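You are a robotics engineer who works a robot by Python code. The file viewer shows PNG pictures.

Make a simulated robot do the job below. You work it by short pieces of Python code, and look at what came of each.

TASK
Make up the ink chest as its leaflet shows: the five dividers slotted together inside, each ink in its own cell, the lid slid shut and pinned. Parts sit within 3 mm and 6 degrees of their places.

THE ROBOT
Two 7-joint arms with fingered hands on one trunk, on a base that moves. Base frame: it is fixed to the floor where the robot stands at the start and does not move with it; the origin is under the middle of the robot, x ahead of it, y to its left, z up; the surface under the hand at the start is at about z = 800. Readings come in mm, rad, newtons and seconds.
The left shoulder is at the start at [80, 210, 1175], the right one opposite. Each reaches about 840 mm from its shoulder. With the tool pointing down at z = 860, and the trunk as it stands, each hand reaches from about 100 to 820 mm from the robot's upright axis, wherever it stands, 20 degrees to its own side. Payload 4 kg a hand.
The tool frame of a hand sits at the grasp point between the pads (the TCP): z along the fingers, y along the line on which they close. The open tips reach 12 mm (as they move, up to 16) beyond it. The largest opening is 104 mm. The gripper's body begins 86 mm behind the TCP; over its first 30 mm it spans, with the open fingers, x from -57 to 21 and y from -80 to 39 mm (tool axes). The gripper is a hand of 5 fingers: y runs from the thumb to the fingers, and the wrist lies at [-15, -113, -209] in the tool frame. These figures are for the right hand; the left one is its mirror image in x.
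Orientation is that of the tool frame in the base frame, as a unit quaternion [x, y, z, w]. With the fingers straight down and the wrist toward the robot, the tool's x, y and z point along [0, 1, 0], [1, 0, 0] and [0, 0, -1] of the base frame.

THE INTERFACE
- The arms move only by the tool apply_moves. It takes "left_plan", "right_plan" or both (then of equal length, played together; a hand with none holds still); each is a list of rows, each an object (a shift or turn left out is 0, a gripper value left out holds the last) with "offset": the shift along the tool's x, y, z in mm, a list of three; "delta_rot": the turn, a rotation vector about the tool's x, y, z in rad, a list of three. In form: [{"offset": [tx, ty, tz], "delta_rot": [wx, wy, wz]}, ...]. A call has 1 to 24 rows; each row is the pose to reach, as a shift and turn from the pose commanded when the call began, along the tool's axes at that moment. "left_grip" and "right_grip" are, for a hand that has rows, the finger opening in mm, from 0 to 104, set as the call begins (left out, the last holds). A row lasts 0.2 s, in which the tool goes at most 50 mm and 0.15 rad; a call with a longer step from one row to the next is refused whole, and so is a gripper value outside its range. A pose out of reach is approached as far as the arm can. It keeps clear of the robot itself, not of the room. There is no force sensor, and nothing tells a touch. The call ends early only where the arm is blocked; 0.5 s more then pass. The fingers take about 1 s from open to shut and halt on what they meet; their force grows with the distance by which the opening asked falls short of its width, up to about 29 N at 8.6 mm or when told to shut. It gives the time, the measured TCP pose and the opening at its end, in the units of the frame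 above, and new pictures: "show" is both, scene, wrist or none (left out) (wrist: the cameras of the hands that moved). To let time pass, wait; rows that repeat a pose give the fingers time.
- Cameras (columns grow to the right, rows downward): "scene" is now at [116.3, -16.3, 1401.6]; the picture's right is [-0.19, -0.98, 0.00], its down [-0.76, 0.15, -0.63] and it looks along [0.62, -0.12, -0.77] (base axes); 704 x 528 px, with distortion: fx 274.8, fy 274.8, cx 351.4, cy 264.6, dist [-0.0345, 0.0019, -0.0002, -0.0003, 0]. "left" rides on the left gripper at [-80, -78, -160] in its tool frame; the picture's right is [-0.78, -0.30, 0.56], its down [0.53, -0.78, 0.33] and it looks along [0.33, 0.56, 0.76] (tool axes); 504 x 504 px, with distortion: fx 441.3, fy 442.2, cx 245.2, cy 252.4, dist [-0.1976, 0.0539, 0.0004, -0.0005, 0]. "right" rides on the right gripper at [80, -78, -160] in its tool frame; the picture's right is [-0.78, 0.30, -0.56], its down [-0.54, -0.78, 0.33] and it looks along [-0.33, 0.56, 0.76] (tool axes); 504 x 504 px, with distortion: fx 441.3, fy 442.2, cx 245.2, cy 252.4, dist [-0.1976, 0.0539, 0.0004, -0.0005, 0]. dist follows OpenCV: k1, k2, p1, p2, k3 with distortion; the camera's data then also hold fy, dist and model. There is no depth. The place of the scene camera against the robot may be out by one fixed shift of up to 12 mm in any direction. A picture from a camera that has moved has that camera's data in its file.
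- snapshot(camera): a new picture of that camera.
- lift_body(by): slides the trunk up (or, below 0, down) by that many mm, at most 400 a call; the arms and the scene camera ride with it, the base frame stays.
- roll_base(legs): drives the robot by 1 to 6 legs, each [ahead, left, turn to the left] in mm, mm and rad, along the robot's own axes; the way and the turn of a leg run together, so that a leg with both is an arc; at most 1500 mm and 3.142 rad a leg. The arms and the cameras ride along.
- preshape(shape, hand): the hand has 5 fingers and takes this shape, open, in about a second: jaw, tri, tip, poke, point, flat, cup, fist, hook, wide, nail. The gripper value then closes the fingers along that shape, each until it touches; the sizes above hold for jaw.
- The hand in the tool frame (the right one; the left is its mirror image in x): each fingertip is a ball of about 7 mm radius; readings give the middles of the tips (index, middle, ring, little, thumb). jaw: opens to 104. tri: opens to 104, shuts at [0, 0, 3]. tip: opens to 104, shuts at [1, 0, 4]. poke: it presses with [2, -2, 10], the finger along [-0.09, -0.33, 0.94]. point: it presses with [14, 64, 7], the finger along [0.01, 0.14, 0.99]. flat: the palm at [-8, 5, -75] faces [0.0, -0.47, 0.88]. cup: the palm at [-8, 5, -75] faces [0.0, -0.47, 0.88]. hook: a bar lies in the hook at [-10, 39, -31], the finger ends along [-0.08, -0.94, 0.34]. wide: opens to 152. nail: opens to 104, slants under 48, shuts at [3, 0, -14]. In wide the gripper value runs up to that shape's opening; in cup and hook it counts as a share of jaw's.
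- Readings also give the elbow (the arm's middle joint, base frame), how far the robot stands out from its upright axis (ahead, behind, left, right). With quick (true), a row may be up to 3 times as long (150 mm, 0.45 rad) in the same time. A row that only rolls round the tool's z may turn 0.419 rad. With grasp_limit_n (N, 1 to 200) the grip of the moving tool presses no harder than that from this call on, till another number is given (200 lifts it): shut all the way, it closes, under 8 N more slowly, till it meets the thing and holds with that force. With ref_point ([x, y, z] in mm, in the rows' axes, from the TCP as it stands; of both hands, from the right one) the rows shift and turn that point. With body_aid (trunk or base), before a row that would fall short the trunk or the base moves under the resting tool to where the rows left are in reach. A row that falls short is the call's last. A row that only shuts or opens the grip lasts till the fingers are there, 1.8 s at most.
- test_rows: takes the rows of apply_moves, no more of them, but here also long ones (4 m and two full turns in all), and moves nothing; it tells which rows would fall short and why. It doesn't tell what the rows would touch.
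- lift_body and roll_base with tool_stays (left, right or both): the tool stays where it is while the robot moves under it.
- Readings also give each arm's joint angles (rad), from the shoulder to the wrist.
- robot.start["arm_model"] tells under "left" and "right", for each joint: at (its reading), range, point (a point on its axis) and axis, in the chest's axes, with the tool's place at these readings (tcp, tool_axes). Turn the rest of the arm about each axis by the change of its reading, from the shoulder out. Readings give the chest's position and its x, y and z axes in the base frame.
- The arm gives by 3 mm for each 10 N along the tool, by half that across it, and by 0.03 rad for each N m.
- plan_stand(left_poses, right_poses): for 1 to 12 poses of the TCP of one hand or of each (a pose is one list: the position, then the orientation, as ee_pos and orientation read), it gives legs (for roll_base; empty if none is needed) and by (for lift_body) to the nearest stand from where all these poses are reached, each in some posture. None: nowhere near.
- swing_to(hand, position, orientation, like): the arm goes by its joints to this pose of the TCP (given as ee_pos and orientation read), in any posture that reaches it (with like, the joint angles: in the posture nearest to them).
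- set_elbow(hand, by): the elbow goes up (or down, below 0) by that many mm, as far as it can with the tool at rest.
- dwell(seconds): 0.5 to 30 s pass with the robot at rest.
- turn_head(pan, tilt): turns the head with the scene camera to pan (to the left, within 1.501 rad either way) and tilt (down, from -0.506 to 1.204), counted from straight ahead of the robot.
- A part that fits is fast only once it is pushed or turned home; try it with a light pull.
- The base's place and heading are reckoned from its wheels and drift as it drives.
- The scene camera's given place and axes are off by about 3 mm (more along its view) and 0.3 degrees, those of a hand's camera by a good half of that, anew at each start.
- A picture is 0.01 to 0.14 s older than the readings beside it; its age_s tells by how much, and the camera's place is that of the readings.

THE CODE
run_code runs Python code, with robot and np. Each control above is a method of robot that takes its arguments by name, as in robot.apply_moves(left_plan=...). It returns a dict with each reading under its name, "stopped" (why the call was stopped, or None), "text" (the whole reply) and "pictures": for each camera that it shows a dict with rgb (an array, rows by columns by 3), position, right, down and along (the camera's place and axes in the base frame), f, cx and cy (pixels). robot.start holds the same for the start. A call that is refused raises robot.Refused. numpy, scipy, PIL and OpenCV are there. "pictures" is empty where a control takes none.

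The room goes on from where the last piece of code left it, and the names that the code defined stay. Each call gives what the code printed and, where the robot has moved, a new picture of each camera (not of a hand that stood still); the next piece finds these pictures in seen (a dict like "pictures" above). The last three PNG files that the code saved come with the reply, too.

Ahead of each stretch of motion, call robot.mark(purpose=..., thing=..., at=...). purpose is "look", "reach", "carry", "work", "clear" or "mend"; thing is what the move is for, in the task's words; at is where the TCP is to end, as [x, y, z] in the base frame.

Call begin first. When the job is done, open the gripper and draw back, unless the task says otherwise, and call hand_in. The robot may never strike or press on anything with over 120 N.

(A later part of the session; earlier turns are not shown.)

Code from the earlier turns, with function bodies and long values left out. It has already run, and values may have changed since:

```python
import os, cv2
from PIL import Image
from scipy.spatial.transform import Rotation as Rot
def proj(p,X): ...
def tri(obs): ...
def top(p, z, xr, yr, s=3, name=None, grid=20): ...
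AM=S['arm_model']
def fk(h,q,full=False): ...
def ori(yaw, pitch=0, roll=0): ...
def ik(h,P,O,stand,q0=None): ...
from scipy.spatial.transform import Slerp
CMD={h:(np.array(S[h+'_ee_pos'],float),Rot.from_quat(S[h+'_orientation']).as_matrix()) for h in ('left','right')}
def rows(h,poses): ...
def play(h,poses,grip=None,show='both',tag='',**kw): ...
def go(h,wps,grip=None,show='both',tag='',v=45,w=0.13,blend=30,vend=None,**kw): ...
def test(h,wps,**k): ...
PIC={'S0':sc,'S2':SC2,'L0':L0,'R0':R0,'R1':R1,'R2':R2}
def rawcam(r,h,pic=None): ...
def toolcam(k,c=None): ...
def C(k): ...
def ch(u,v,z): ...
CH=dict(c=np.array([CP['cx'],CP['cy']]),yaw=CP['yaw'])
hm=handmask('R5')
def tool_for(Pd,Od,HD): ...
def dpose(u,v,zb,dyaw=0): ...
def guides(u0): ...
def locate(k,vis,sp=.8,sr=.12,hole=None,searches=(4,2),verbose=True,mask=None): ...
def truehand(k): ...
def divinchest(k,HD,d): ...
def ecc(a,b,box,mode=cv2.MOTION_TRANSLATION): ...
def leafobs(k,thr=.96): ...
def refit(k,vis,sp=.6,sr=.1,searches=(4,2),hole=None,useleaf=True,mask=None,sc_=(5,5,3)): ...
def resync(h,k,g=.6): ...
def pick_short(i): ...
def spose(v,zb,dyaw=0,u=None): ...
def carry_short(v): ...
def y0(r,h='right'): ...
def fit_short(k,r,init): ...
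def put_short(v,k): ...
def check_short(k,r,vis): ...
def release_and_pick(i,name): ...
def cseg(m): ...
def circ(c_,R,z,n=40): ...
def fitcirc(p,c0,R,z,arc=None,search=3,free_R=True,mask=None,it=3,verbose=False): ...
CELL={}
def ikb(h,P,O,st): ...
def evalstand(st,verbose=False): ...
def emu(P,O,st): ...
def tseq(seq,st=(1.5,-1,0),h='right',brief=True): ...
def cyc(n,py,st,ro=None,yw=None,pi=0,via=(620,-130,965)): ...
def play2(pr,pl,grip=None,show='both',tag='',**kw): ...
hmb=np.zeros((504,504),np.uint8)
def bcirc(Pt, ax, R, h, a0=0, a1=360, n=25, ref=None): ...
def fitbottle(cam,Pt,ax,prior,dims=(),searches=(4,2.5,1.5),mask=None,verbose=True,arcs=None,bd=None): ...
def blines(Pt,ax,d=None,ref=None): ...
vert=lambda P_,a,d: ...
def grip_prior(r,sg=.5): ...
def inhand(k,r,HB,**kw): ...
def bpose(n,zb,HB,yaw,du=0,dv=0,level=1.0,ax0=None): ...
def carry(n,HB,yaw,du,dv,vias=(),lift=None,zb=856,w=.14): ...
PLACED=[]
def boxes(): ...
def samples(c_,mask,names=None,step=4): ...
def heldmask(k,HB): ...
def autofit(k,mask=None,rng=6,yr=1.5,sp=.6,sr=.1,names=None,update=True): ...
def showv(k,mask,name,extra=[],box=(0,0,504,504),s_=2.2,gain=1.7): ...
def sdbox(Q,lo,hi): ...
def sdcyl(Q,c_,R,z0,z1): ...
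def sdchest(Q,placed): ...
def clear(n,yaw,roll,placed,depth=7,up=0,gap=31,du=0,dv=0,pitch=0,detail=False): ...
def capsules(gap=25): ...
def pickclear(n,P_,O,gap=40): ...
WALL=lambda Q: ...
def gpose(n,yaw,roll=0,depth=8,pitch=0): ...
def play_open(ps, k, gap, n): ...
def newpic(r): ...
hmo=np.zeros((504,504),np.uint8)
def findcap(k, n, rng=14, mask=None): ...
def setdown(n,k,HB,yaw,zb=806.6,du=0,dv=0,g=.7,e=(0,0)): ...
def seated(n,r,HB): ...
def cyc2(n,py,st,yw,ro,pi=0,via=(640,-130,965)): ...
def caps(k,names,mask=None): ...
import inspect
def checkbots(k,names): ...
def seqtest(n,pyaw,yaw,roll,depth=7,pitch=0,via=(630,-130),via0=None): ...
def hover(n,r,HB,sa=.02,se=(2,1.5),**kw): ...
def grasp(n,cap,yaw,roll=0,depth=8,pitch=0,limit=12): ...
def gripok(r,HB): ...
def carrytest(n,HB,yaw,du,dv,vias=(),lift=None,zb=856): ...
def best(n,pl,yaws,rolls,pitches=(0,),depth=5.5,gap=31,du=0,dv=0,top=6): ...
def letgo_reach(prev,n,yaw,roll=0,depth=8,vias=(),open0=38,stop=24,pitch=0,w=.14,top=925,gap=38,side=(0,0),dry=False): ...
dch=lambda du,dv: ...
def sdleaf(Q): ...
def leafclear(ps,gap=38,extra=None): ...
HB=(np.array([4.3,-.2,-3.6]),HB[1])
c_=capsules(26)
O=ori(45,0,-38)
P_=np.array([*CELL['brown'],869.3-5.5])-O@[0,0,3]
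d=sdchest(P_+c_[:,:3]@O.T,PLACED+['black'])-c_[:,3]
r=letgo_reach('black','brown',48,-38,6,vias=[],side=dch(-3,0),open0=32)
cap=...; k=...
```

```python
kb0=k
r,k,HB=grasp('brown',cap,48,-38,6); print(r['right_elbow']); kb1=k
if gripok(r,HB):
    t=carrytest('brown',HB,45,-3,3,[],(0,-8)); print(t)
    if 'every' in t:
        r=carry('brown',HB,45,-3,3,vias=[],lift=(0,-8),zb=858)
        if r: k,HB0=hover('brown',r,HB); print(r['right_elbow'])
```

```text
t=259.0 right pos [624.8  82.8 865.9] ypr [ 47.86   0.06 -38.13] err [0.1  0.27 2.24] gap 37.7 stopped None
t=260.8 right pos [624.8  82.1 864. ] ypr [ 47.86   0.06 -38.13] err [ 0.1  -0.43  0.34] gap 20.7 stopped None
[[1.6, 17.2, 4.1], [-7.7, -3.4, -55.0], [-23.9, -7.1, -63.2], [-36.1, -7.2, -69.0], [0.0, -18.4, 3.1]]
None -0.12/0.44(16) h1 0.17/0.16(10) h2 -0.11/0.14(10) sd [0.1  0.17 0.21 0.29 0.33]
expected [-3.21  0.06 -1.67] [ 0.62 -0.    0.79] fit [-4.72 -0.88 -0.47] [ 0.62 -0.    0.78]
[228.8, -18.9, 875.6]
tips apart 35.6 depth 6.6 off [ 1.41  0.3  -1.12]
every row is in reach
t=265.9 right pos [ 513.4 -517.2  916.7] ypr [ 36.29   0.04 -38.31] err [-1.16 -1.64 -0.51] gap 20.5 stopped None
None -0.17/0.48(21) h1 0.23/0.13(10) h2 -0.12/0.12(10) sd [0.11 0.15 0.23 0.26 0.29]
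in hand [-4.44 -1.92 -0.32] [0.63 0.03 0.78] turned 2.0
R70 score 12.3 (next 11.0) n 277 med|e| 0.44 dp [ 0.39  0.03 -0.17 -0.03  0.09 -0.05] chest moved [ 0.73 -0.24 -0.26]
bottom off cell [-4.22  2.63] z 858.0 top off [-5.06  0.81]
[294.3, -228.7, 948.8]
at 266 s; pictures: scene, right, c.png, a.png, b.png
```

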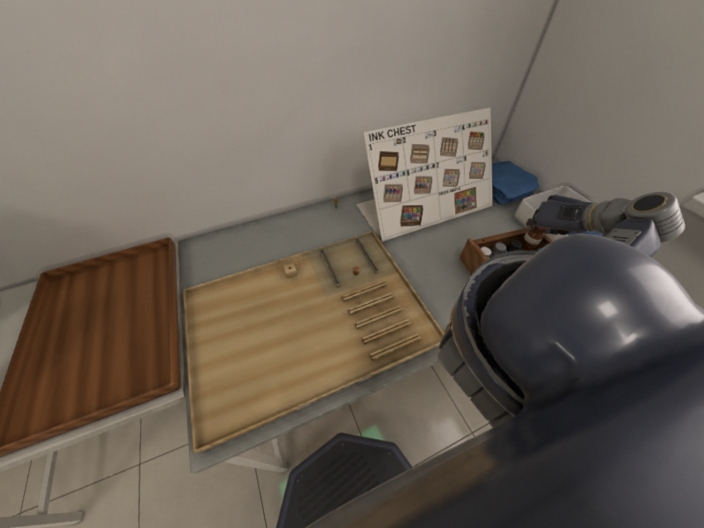

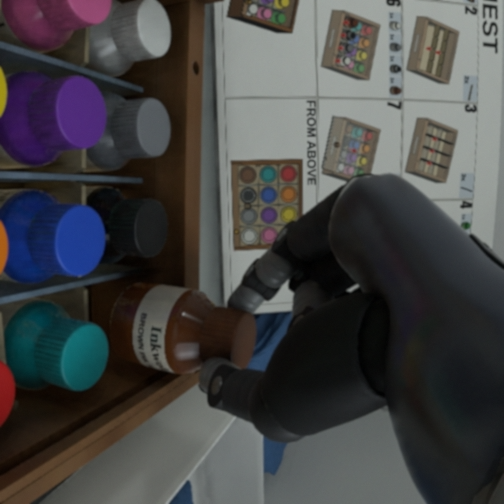

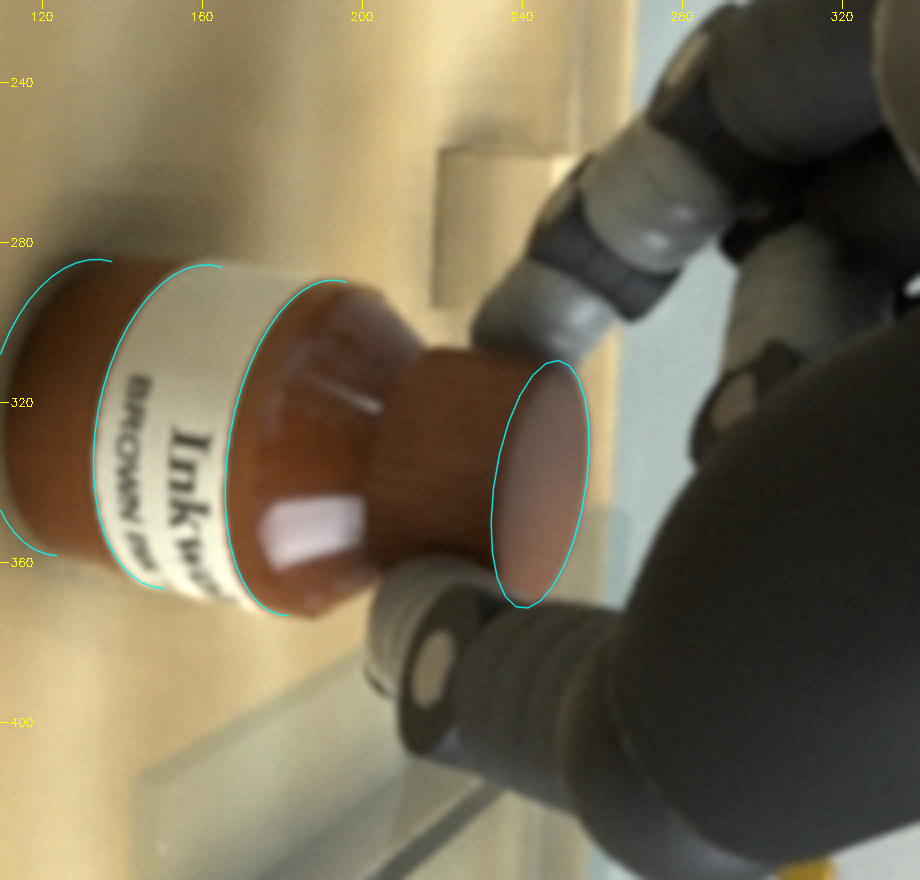

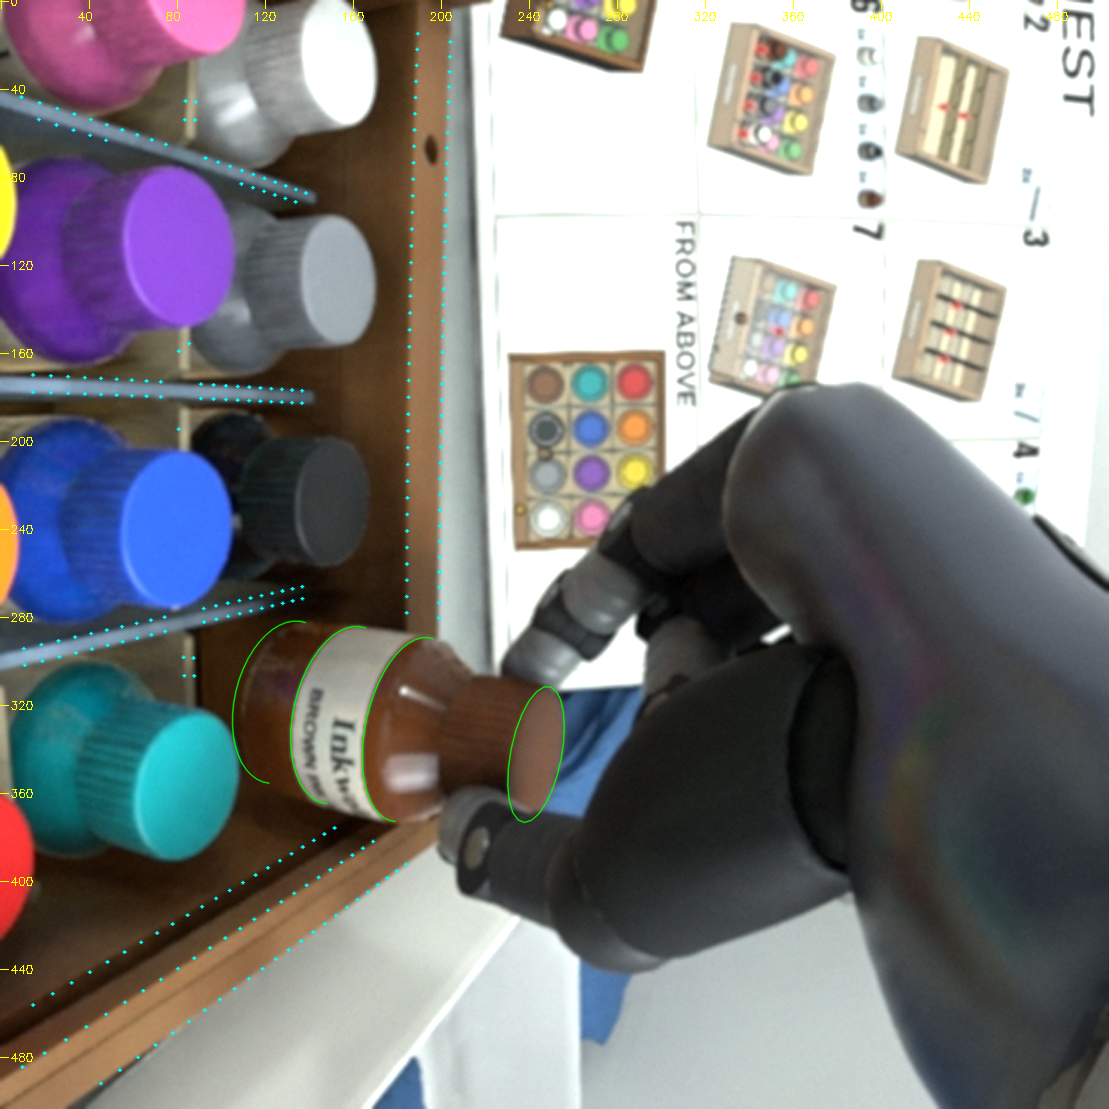

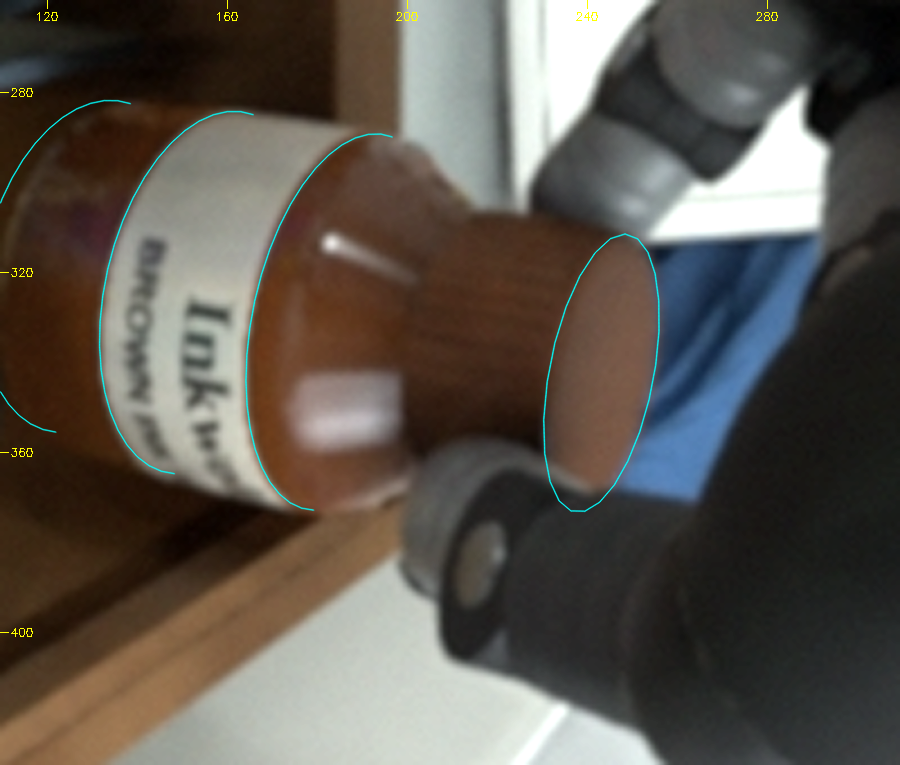

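```python
a_=np.array([.625,.022,.78]); HB=(np.array([-3.9,-1.6,-.95]),a_/np.linalg.norm(a_))
r=setdown('brown',k,HB,45,zb=806.4,du=-.9,dv=.9,e=(-.3,.3))
k=seated('brown',r,HB); caps(k,['black','teal','blue','gray'],heldmask(k,HB)); print(r['right_fingertips'])
```

```text
t=267.5 right pos [ 517.4 -518.   866.7] ypr [ 36.22  -0.91 -38.84] err [-0.4   0.76  1.01] gap 20.5 stopped None
R71 score 11.7 (next 9.6) n 249 med|e| 0.62 dp [ 0.43  0.04 -0.18 -0.01 -0.19 -0.07] chest moved [-1.27  0.72  0.17]
cap top off cell [ 0.28 -0.13] z 869.7 in hand [-4.79 -1.74 -0.05]
{'black': [-1.8, 0.6, np.float64(0.39)], 'teal': [-0.8, -1.0, np.float64(0.07)], 'blue': [-0.4, -1.5, np.float64(0.24)], 'gray': [-0.5, 0.0, np.float64(0.23)]}
[[1.6, 17.2, 4.1], [-8.6, -2.0, -59.2], [-25.1, -4.2, -65.7], [-37.2, -5.8, -69.7], [1.3, -19.3, 3.9]]
at 268 s; pictures: scene, right, a.png
```

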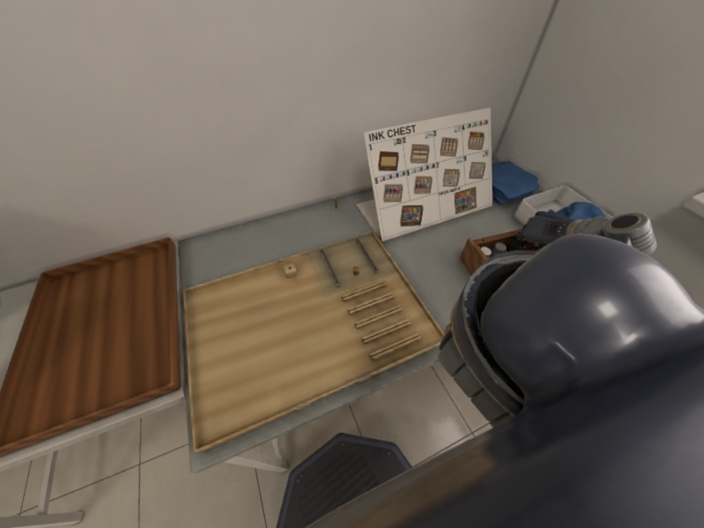

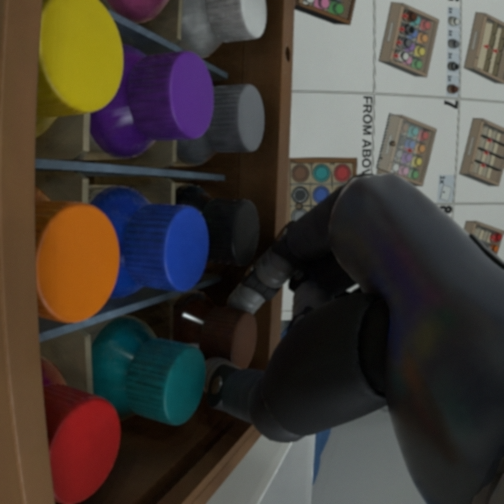

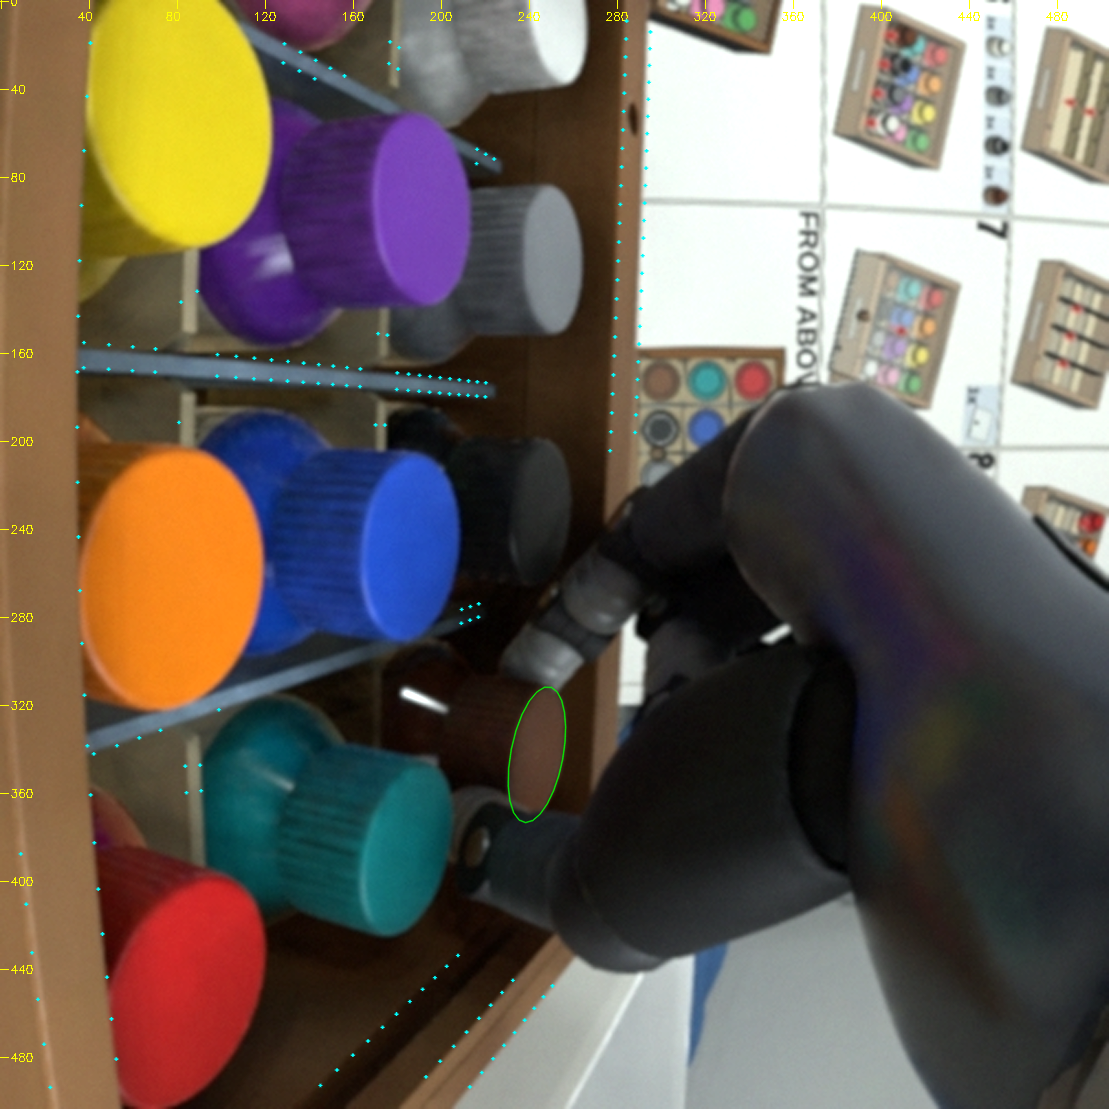

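```python
def crop(k,X,hw=45,s=6,g=1.5):
    c_=C(k); u=proj(c_,X); im=cv2.getRectSubPix(c_['rgb'],(2*hw,2*hw),(float(u[0]),float(u[1]))); im=cv2.resize(im,None,fx=s,fy=s,interpolation=cv2.INTER_CUBIC)
    im=np.clip(((im/255.)**.75)*255*g*.8,0,255).astype(np.uint8); cv2.putText(im,k,(5,18),0,.6,(255,255,0),1); return im
Lc=ch(75,98,878); Rc_=ch(75,-98,878)
A=np.hstack([crop(q,Lc,50,4) for q in ('R47','R59','R63')]); B=np.hstack([crop(q,Rc_,50,4) for q in ('R39','R54','R63')]); D=np.hstack([crop(q,Lc,50,4) for q in ('R42','R43')]+[crop('R51',Rc_,50,4)])
Image.fromarray(np.vstack([A,B,D])).save('a.png')
```

```text
at 268 s; pictures: a.png
```

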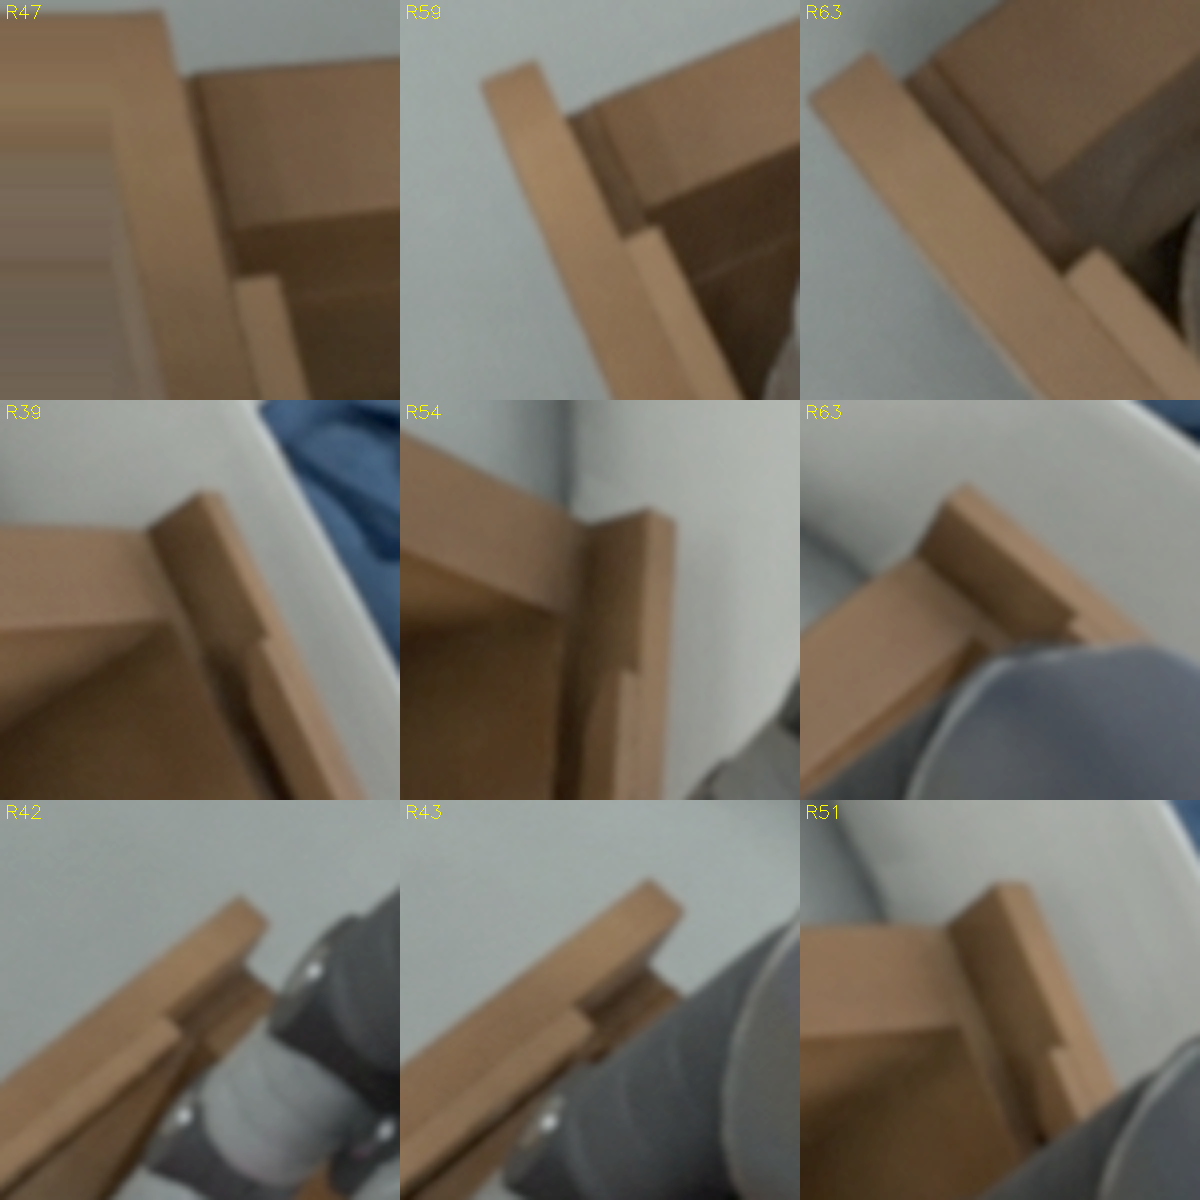

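```python
cor=np.array([[613,35,824],[770,35,824],[770,-160,824],[613,-160,824],[648.6,-61.7,835.]])
good=[]
for q in PIC:
    if q[0] not in 'RL': continue
    c_=C(q); d=(cor-c_['position'])@c_['along']
    if (d<30).any(): continue
    nrm=np.c_[(cor-c_['position'])@c_['right']/d,(cor-c_['position'])@c_['down']/d]; u=proj(c_,cor); ok=(u>0).all(1)&(u<504).all(1)&(np.abs(nrm)<.75).all(1)
    if q[0]=='R': ok&=np.array([hmo[int(np.clip(a[1],0,503)),int(np.clip(a[0],0,503))]==0 for a in u])
    if ok.any(): print(q,ok.astype(int),c_['position'].round(0),d.round(0)); good.append(q)
print([q for q in PIC if q[0]=='S'][:80])
```

```text
L0 [1 1 0 0 0] [ 374.  122. 1308.] [473. 560. 495. 408. 452.]
R0 [0 0 1 0 0] [ 430. -225. 1313.] [387. 474. 539. 453. 431.]
R1 [0 1 1 1 1] [ 400. -133. 1236.] [372. 459. 526. 440. 417.]
R2 [1 1 1 0 1] [ 363.    4. 1116.] [348. 434. 502. 416. 393.]
R3 [1 0 1 0 1] [ 361.   51. 1002.] [278. 363. 431. 346. 323.]
R4 [1 0 1 0 1] [ 361.   51. 1002.] [278. 363. 431. 346. 323.]
R9 [1 0 1 0 1] [394.  50. 999.] [260. 351. 419. 328. 307.]
R12 [1 1 1 0 1] [428.  25. 997.] [232. 327. 393. 299. 279.]
R13 [1 1 1 1 1] [ 369. -540. 1083.] [581. 664. 573. 490. 547.]
R14 [1 1 1 1 1] [ 382. -568.  993.] [564. 631. 518. 451. 516.]
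R15 [1 1 0 0 1] [467.  25. 996.] [208. 302. 370. 275. 255.]
R16 [1 1 0 1 1] [ 373. -498. 1082.] [561. 645. 553. 469. 527.]
R17 [1 1 1 1 1] [ 391. -522.  993.] [533. 599. 486. 420. 484.]
R18 [1 1 0 0 0] [508.  22. 991.] [179. 274. 342. 246. 226.]
R19 [1 1 0 1 1] [ 383. -455. 1080.] [534. 618. 526. 442. 500.]
R20 [1 1 0 1 1] [ 398. -480.  987.] [511. 575. 457. 393. 459.]
R21 [1 0 0 0 1] [ 403. -465. 1099.] [576. 640. 522. 458. 524.]
R23 [1 1 1 0 0] [ 352.  112. 1023.] [325. 416. 471. 380. 365.]
R24 [1 1 1 0 0] [ 352.  112. 1023.] [325. 416. 471. 380. 365.]
R25 [0 1 1 1 1] [ 326. -487. 1069.] [522. 612. 546. 457. 502.]
R26 [0 0 1 1 0] [ 324. -489. 1024.] [492. 580. 513. 425. 470.]
R29 [1 1 1 1 1] [ 406. -439. 1089.] [512. 567. 474. 419. 469.]
R30 [1 0 1 1 1] [ 404. -436. 1042.] [475. 530. 436. 381. 432.]
RB [0 0 1 1 0] [ 646.  -10. 1090.] [130. 200. 321. 251. 199.]
R42 [0 0 1 1 1] [ 413. -375. 1093.] [362. 449. 436. 349. 366.]
R43 [0 0 0 1 0] [ 412. -367. 1043.] [321. 409. 395. 307. 325.]
R52 [0 0 1 0 0] [ 669.  256. 1012.] [195. 290. 391. 297. 260.]
R53 [0 0 1 0 0] [669. 258. 987.] [181. 276. 377. 283. 246.]
R68 [1 1 0 0 0] [449. 135. 964.] [213. 356. 372. 228. 249.]
R69 [1 1 0 0 0] [452. 133. 940.] [201. 345. 361. 217. 237.]
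['S0', 'S2', 'S1', 'S5', 'S6', 'S7', 'S8', 'S9', 'S10', 'S11', 'S12', 'S13', 'S14', 'S15', 'S16', 'S17', 'S18', 'S19', 'S20', 'S21', 'S22', 'S23', 'S25', 'S26', 'S27', 'S28', 'S29', 'S30', 'S31', 'S32', 'S33', 'S34', 'S35', 'SB', 'S36', 'S37', 'S38', 'S39', 'S40', 'S41', 'S42', 'S43', 'S44', 'S45', 'S46', 'S47', 'S48', 'S49', 'S50', 'S51', 'S52', 'S53', 'S54', 'S55', 'S56', 'S57', 'S58', 'S59', 'S60', 'S61', 'S62', 'S63', 'S64', 'S65', 'S66', 'S67', 'S68', 'S69', 'S70', 'S71']
at 268 s; pictures: none, as the robot has not moved
```

```python
def enh(im,lo=1,hi=99.5):
    a,b=np.percentile(im,[lo,hi]); return np.clip((im.astype(float)-a)/(b-a)*255,0,255).astype(np.uint8)
T=[]
for q in ('R1','R12','RB','R42','R68','R29'):
    im=enh(top(C(q),824,(590,800),(-185,60),s=2.4,grid=0)); cv2.putText(im,q,(5,18),0,.6,(255,255,0),1); T.append(im)
Image.fromarray(np.vstack([np.hstack(T[i:i+2]) for i in (0,2,4)])).save('a.png')
```

```text
at 268 s; pictures: a.png
```

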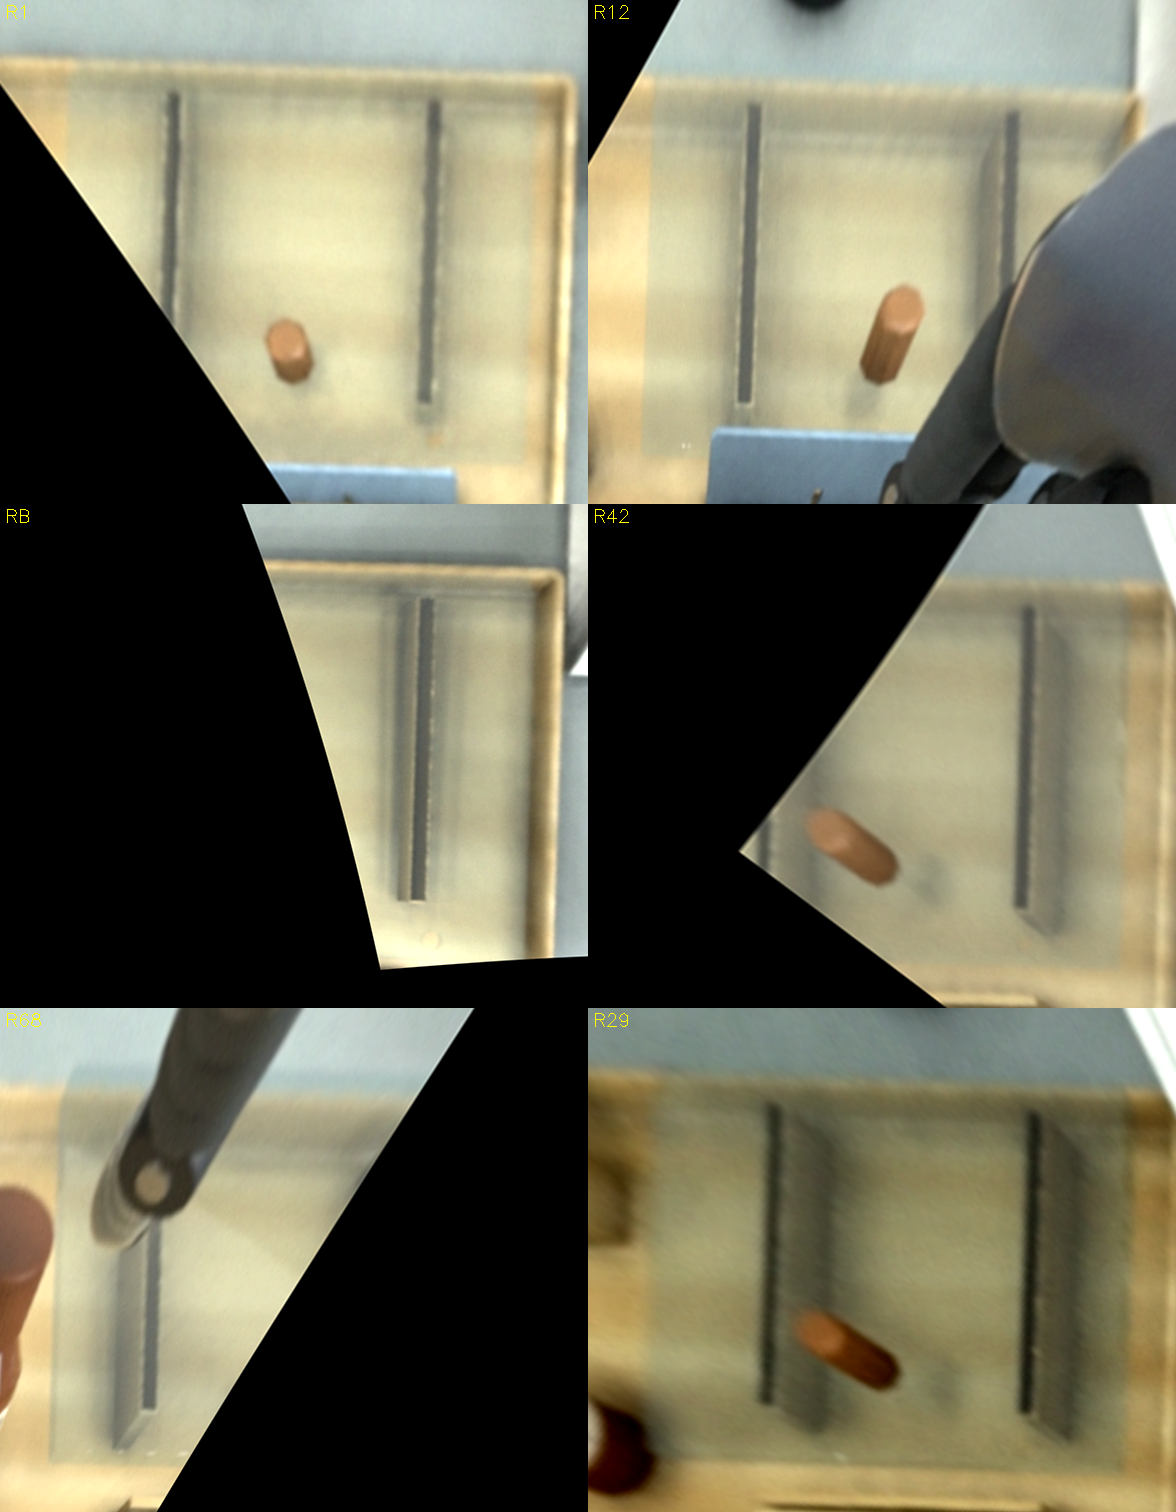

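```python
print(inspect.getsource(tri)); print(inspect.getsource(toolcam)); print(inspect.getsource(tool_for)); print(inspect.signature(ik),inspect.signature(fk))
P1=tri([(C('R46'),(297,61)),(C('R50'),(259,59)),(C('R62'),(245,73)),(C('R66'),(204,79))]); print(P1)
P2=tri([(C('R46'),(391,66)),(C('R50'),(367,63)),(C('R62'),(336,18)),(C('R66'),(314,16))]); print(P2)
Image.fromarray(np.hstack([hm*255,hmb*255,hmo*255]).astype(np.uint8) if hm.max()==1 else np.hstack([hm,hmb,hmo])).save('a.png')
```

```text
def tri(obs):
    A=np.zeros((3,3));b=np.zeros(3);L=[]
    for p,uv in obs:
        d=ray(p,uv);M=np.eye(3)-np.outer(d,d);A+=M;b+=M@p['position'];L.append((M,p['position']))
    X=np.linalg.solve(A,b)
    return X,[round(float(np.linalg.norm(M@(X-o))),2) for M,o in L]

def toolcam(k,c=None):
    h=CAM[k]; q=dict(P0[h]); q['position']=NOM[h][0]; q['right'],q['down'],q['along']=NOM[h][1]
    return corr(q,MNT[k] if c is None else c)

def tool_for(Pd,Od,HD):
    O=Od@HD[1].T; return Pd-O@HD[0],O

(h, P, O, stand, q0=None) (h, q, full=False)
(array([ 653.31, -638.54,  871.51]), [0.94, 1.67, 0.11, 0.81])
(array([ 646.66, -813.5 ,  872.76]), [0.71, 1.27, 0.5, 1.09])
at 268 s; pictures: a.png
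```

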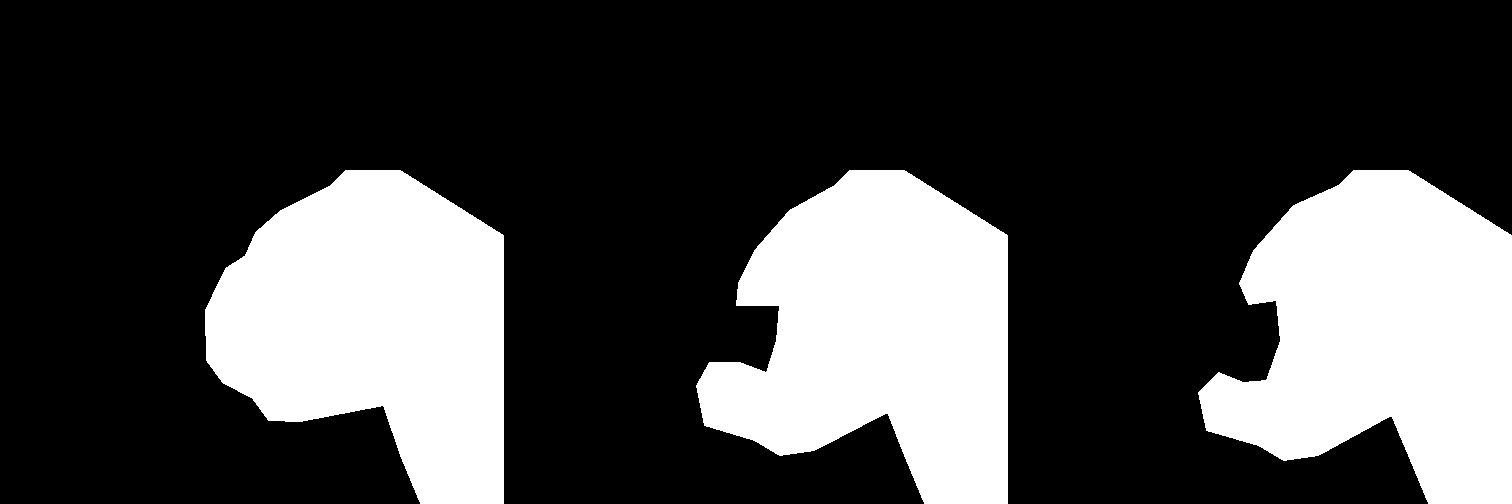

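```python
TC=toolcam('R')
def vis(X,p,O,mask=hm):
    Xt=(np.atleast_2d(X)-p)@O; d=(Xt-TC['position'])@TC['along']; u=proj(TC,Xt); out=[]
    for a,dd,xt in zip(u,d,Xt):
        nr=np.hypot((xt-TC['position'])@TC['right'],(xt-TC['position'])@TC['down'])/dd
        out.append('%d,%d'%tuple(a) if dd>0 and nr<1 and (a>3).all() and (a<500).all() and not mask[int(a[1]),int(a[0])] else '-')
    return out
def lidseq(psi,roll,via=(660,-260,940)):
    p0,O0=CMD['right']; py=178.2+psi; py=py-360 if py>180 else py; ply=CH['yaw']+psi
    Op=ori(py,0,roll); Oq=ori(ply,0,roll); K=np.array([648.6,-61.7,835.]); s0=Slerp([0,1],Rot.from_matrix([O0,Op]))
    W_=[(p0*[1,1,0]+[0,0,925],O0),(np.r_[600,-260,930],s0(.5).as_matrix()),(K+[0,0,50],Op),(K,Op),(K+[0,0,70],Op)]
    for f_,q in ((.25,(655,-160,935)),(.5,via),(.75,(660,-370,935))): W_.append((np.array(q,float),ori(py+f_*(ply-py),0,roll)))
    W_+=[(ch(196,0,915),Oq),(ch(196,0,888),Oq),(ch(120,0,888),Oq),(ch(50,0,888),Oq)]
    return robot.test_rows(right_plan=rows('right',W_))['text'].split('\n')[0][:170]
for psi in (-90,-105,-120,-135,60,75,90):
    for roll in (-25,0,25):
        O=ori(CH['yaw']+psi,0,roll); p=ch(196,0,888)
        print(psi,roll,vis([ch(75,98,875),ch(88,98,885),ch(88,60,874),ch(88,0,874),ch(88,-60,874),ch(88,-98,885),ch(75,-98,875)],p,O),lidseq(psi,roll))
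```

```text
-90 -25 ['-', '-', '-', '-', '-', '-', '-'] right hand would fall short: row 9, 10 (row 9: joint 4 at its end (1 is at the shoulder); short by 3.0 mm and 0.017 rad; another posture of the arm reaches the last pose;
-90 0 ['-', '-', '-', '372,424', '-', '-', '-'] every row is in reach
-90 25 ['-', '-', '-', '-', '-', '-', '-'] every row is in reach
-105 -25 ['-', '-', '297,471', '-', '-', '-', '-'] right hand would fall short: row 9, 10, 11 (row 9: joint 4 at its end (1 is at the shoulder); short by 24.0 mm and 0.192 rad; another posture of the arm reaches the last 
-105 0 ['-', '-', '376,483', '-', '-', '-', '-'] every row is in reach
-105 25 ['-', '-', '-', '-', '-', '-', '-'] every row is in reach
-120 -25 ['319,476', '325,484', '311,424', '-', '-', '-', '-'] right hand would fall short: row 9, 10, 11 (row 9: joint 4 at its end (1 is at the shoulder); short by 45.0 mm and 0.349 rad; another posture of the arm reaches the last 
-120 0 ['-', '416,496', '389,430', '-', '-', '-', '-'] every row is in reach
-120 25 ['-', '-', '-', '-', '-', '370,163', '-'] every row is in reach
-135 -25 ['332,420', '339,430', '-', '-', '299,199', '307,138', '302,143'] right hand would fall short: row 9, 10, 11, 12 (row 9: joint 4 at its end (1 is at the shoulder); short by 66.0 mm and 0.506 rad; another posture of the arm reaches the l
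-135 0 ['-', '-', '-', '-', '-', '312,138', '315,145'] right hand would fall short: row 9, 10, 11, 12 (row 9: joint 4 at its end (1 is at the shoulder); short by 38.0 mm and 1.885 rad; another posture of the arm reaches the l
-135 25 ['-', '-', '-', '-', '-', '316,136', '327,143'] right hand would fall short: row 9, 10, 11, 12 (row 9: joint 7 at its end (1 is at the shoulder); short by 28.0 mm and 1.326 rad; another posture of the arm reaches the l
60 -25 ['-', '38,3', '-', '-', '-', '-', '-'] every row is in reach
60 0 ['-', '-', '-', '-', '-', '-', '-'] right hand would fall short: row 9, 10, 11 (row 9: joint 4 at its end (1 is at the shoulder); short by 27.0 mm and 0.192 rad; another posture of the arm reaches the last 
60 25 ['-', '-', '-', '-', '-', '-', '-'] right hand would fall short: row 9, 10, 11, 12 (row 9: joint 4 at its end (1 is at the shoulder); short by 78.0 mm and 0.576 rad; no clear posture reaches the last pose f
75 -25 ['-', '-', '62,73', '-', '-', '-', '-'] every row is in reach
75 0 ['26,70', '56,68', '24,144', '-', '-', '-', '-'] right hand would fall short: row 9, 10, 11, 12 (row 9: joint 4 at its end (1 is at the shoulder); short by 44.0 mm and 0.332 rad; another posture of the arm reaches the l
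75 25 ['35,156', '54,146', '37,211', '-', '-', '-', '-'] right hand would fall short: row 9, 10, 11, 12 (row 9: joint 4 at its end (1 is at the shoulder); short by 97.0 mm and 0.716 rad; no clear posture reaches the last pose f
90 -25 ['-', '181,6', '123,57', '37,155', '-', '-', '-'] right hand would fall short: row 9, 10, 11 (row 9: joint 4 at its end (1 is at the shoulder); short by 18.0 mm and 0.122 rad; another posture of the arm reaches the last 
90 0 ['99,58', '126,61', '81,117', '7,209', '-', '-', '-'] right hand would fall short: row 9, 10, 11, 12 (row 9: joint 4 at its end (1 is at the shoulder); short by 61.0 mm and 0.436 rad; the last pose is in reach with the trunk
90 25 ['96,129', '114,123', '84,179', '25,264', '-', '-', '-'] right hand would fall short: row 8, 9, 10, 11, 12 (row 8: joint 4 at its end (1 is at the shoulder); short by 10.0 mm and 0.07 rad; no clear posture reaches the last pose
at 268 s; pictures: scene
```

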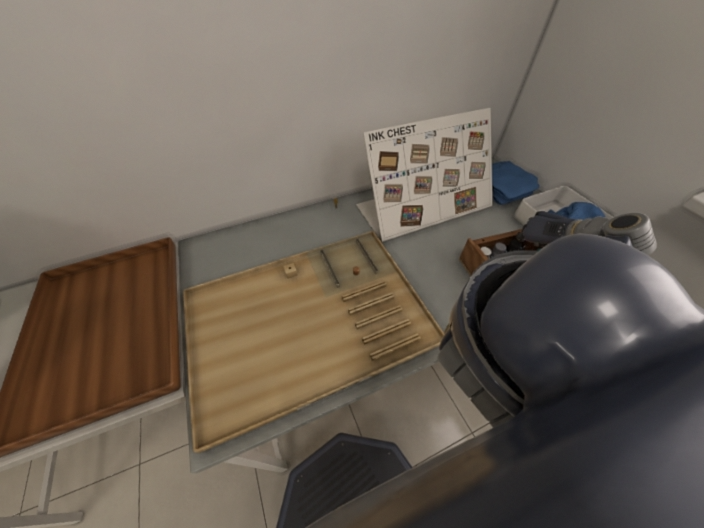

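```python
for psi in (-120,-124,-127,-130):
    for roll in (-6,0,8,15):
        O=ori(CH['yaw']+psi,0,roll); p=ch(192,0,888)
        print(psi,roll,vis([ch(72,98,875),ch(88,98,885),ch(80,60,874),ch(88,-98,885),ch(88,-98,874),ch(72,-98,875),ch(110,-98,877)],p,O),lidseq(psi,roll)[:110])
am=robot.start['arm_model']['right']; print([ (j['range']) for j in am['joints']] if 'joints' in am else am.keys() if isinstance(am,dict) else am)
print([a for a in r]); print(r.get('right_joint_angles'))
```

```text
-120 -6 ['390,487', '390,496', '374,429', '-', '-', '-', '311,178'] right hand would fall short: row 10 (row 10: joint 4 at its end (1 is at the shoulder); short by 10.0 mm and 0
-120 0 ['-', '412,498', '-', '-', '-', '-', '315,178'] every row is in reach
-120 8 ['-', '-', '-', '-', '-', '-', '319,177'] every row is in reach
-120 15 ['-', '-', '-', '-', '-', '-', '323,176'] every row is in reach
-124 -6 ['394,471', '395,480', '376,415', '333,169', '321,175', '336,178', '302,168'] right hand would fall short: row 9, 10 (row 9: joint 4 at its end (1 is at the shoulder); short by 6.0 mm and 
-124 0 ['-', '-', '-', '337,167', '326,175', '-', '305,168'] every row is in reach
-124 8 ['-', '-', '-', '342,164', '332,173', '-', '308,168'] every row is in reach
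-124 15 ['-', '-', '-', '346,161', '337,171', '-', '312,168'] every row is in reach
-127 -6 ['397,458', '398,468', '-', '327,160', '314,167', '330,169', '295,161'] right hand would fall short: row 9, 10 (row 9: joint 4 at its end (1 is at the shoulder); short by 10.0 mm and
-127 0 ['-', '-', '-', '330,159', '318,167', '335,168', '297,162'] every row is in reach
-127 8 ['-', '-', '-', '333,156', '324,166', '342,166', '300,162'] every row is in reach
-127 15 ['-', '-', '-', '336,154', '328,164', '348,163', '302,163'] every row is in reach
-130 -6 ['-', '-', '-', '319,152', '307,159', '323,160', '288,154'] right hand would fall short: row 9, 10 (row 9: joint 4 at its end (1 is at the shoulder); short by 14.0 mm and
-130 0 ['-', '-', '-', '322,151', '310,159', '328,159', '289,155'] every row is in reach
-130 8 ['-', '-', '-', '325,149', '315,159', '333,158', '291,156'] every row is in reach
-130 15 ['-', '-', '-', '327,147', '319,158', '338,156', '293,157'] every row is in reach
dict_keys(['at', 'range', 'point', 'axis', 'slides', 'tcp', 'tool_axes'])
['stopped', 'text', 'time', 'left_ee_pos', 'left_orientation', 'left_finger_gap', 'left_shape', 'left_fingertips', 'left_joint angles', 'left_elbow', 'right_ee_pos', 'right_orientation', 'right_finger_gap', 'right_shape', 'right_fingertips', 'right_joint angles', 'right_elbow', "right joints allow a turn about the tool's z of", 'trunk travel left (down, up)', 'robot x, y, heading', 'stands out', 'chest position', 'chest axes', 'head pan, tilt', 'pictures']
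None
at 268 s; pictures: scene
```

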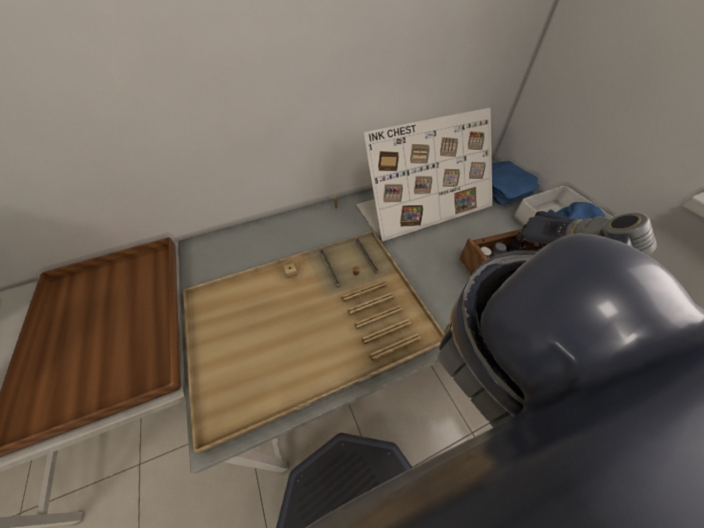

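```python
print(np.round(AM['right']['range'],2)); print(r['right_joint angles'], r['chest position'], r['robot x, y, heading'], r['trunk travel left (down, up)'], r['stands out'])
st=(r['chest position'][0],r['chest position'][1],np.degrees(r['robot x, y, heading'][2]),r['chest position'][2])
q=np.array(r['right_joint angles']); Rz=Rot.from_euler('z',st[2],degrees=True).as_matrix(); print(Rz@fk('right',q)[0]+[st[0],st[1],st[3]], r['right_ee_pos'])
for psi,roll in ((-90,0),(-120,10),(-127,8),(-127,15),(-130,12),(-127,22)):
    q0=q; out=[]
    for f_ in np.linspace(0,1,6):
        q0,e,m=ik('right',(1-f_)*np.array([648.6,-61.7,900])+f_*ch(192,0,900),ori(178.2+psi+f_*(CH['yaw']-178.2),0,roll),st,q0)
        if f_==0: print(psi,roll,'pick',q0.round(2),round(e,1),round(m,2))
    for u in (192,50):
        q0,e,m=ik('right',ch(u,0,888),ori(CH['yaw']+psi,0,roll),st,q0); print('   u',u,q0.round(2),round(e,1),round(m,2))
```

```text
[[-1.87  1.87]
 [-1.15  2.16]
 [-2.57  2.57]
 [ 0.03  2.57]
 [-2.86  2.86]
 [-2.01  2.01]
 [-3.    3.  ]]
[1.635, 0.75, -0.124, 1.114, 0.925, -1.529, -2.101] [157.3, 168.9, 1170.2] [156.0, 171.9, 0.177] [-546.0, 294.0] [443.0, 270.0, 574.0, 763.0]
[ 515.68 -518.59  868.64] [517.4, -518.0, 866.7]
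-90 0 pick [ 1.24  1.11 -1.25  1.45  1.67 -1.59 -1.21] 0.0 0.42
   u 192 [ 0.49  1.19  1.06  0.87 -1.37 -1.18  0.73] 0.0 0.82
   u 50 [ 0.32  1.11  1.33  1.49 -1.22 -1.12  0.21] 0.0 0.89
-120 10 pick [ 1.25  0.9  -1.04  1.54  1.41 -1.62 -0.7 ] 0.0 0.38
   u 192 [ 0.51  1.23  1.05  0.73 -1.55 -1.32  1.41] 0.0 0.68
   u 50 [ 0.29  1.11  1.32  1.42 -1.45 -1.18  0.91] 0.0 0.83
-127 8 pick [ 1.29  0.84 -1.03  1.64  1.31 -1.59 -0.59] 0.0 0.42
   u 192 [ 0.59  1.28  1.02  0.54 -1.6  -1.43  1.59] 0.0 0.51
   u 50 [ 0.33  1.15  1.31  1.32 -1.58 -1.25  1.08] 0.0 0.76
-127 15 pick [ 1.29  0.92 -1.09  1.53  1.46 -1.57 -0.57] 0.0 0.44
   u 192 [ 0.49  1.21  1.05  0.75 -1.57 -1.33  1.58] 0.0 0.68
   u 50 [ 0.27  1.09  1.31  1.44 -1.47 -1.18  1.09] 0.0 0.83
-130 12 pick [ 1.27  0.83 -0.99  1.6   1.31 -1.62 -0.54] 0.0 0.39
   u 192 [ 0.55  1.26  1.03  0.61 -1.6  -1.41  1.65] 0.0 0.58
   u 50 [ 0.3   1.13  1.31  1.36 -1.56 -1.23  1.15] 0.0 0.78
-127 22 pick [ 1.22  0.91 -1.01  1.42  1.49 -1.65 -0.58] 0.0 0.35
   u 192 [ 0.41  1.14  1.05  0.9  -1.52 -1.23  1.59] 0.0 0.78
   u 50 [ 0.21  1.01  1.32  1.53 -1.34 -1.11  1.11] 0.0 0.9
at 268 s; pictures: none, as the robot has not moved
```

```python
p0,O0=CMD['right']; sd=dch(-4,4)
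W_=[(p0+np.r_[sd,24],O0,16),(np.r_[p0[:2]+dch(-10,16),940],ori(40,0,-18),35)]
print(test('right',W_) if False else robot.test_rows(right_plan=rows('right',[x[:2] for x in W_]))['text'].split('\n')[0])
robot.mark(purpose='clear',thing='brown ink',at=W_[-1][0].tolist())
play('right',[(p0,O0)],grip=30,show=None); PLACED.append('brown')
r=go('right',W_,blend=[8],show=None)
robot.mark(purpose='reach',thing='lid',at=[648.6,-61.7,835])
r=robot.preshape(shape='tri',hand='right'); print(r['right_fingertips'],r['right_finger_gap'])
```

```text
every row is in reach
t=269.0 right pos [ 517.2 -517.7  866.6] ypr [ 36.22  -0.91 -38.84] err [-0.6   1.06  0.91] gap 29.8 stopped None
t=271.2 right pos [ 511.2 -501.6  939.9] ypr [ 40.14   0.32 -17.86] err [ 0.85 -0.18 -0.1 ] gap 30.3 stopped None
[[7.5, 57.2, 2.7], [-8.9, 51.3, 3.9], [-24.7, -6.6, -56.4], [-36.3, -7.5, -61.6], [0.7, -57.6, 1.5]] 91.4
at 272 s; pictures: scene, right
```

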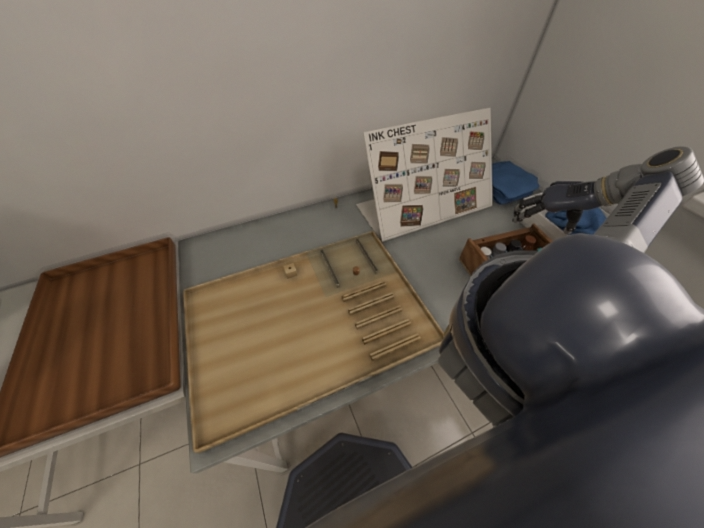

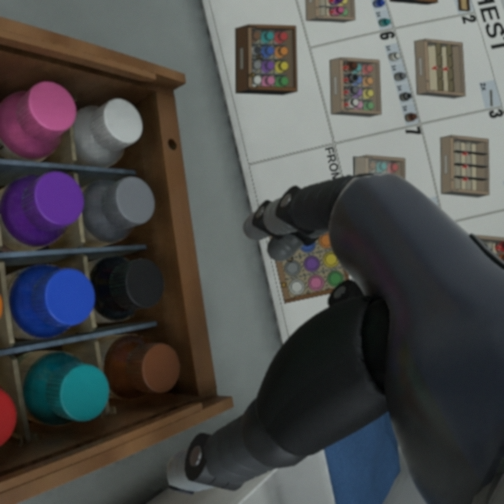

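```python
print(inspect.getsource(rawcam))
def snap():
    r=robot.snapshot(camera='right'); r2=robot.snapshot(camera='scene'); r['pictures']['scene']=r2['pictures']['scene']; return r,newpic(r)
r,k=snap(); print([a for a in r][:14])
mo=np.zeros((504,504),np.uint8); cv2.fillPoly(mo,[np.array([[235,215],[290,175],[400,165],[504,230],[504,504],[160,504],[160,450],[250,390],[280,310],[265,260]])],1)
p,O=autofit(k,mo); caps(k,['white','gray','black','brown','pink','purple','blue','teal'],mo); showv(k,mo,'a.png'); kopen=k
A=np.hstack([crop(k,Lc,45,7),crop(k,Rc_,45,7)]); Image.fromarray(A).save('b.png')
```

```text
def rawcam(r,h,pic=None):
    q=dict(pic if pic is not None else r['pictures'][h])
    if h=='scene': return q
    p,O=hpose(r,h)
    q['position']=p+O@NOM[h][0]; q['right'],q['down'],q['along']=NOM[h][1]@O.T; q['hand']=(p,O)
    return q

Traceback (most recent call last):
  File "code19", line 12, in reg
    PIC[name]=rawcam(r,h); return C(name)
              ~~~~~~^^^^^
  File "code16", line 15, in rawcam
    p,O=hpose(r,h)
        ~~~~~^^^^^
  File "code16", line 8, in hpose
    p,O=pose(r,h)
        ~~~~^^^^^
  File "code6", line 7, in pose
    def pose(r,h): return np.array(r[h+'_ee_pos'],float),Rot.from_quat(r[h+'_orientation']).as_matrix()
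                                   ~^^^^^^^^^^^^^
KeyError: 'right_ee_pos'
at 275 s; pictures: none, as the robot has not moved
```

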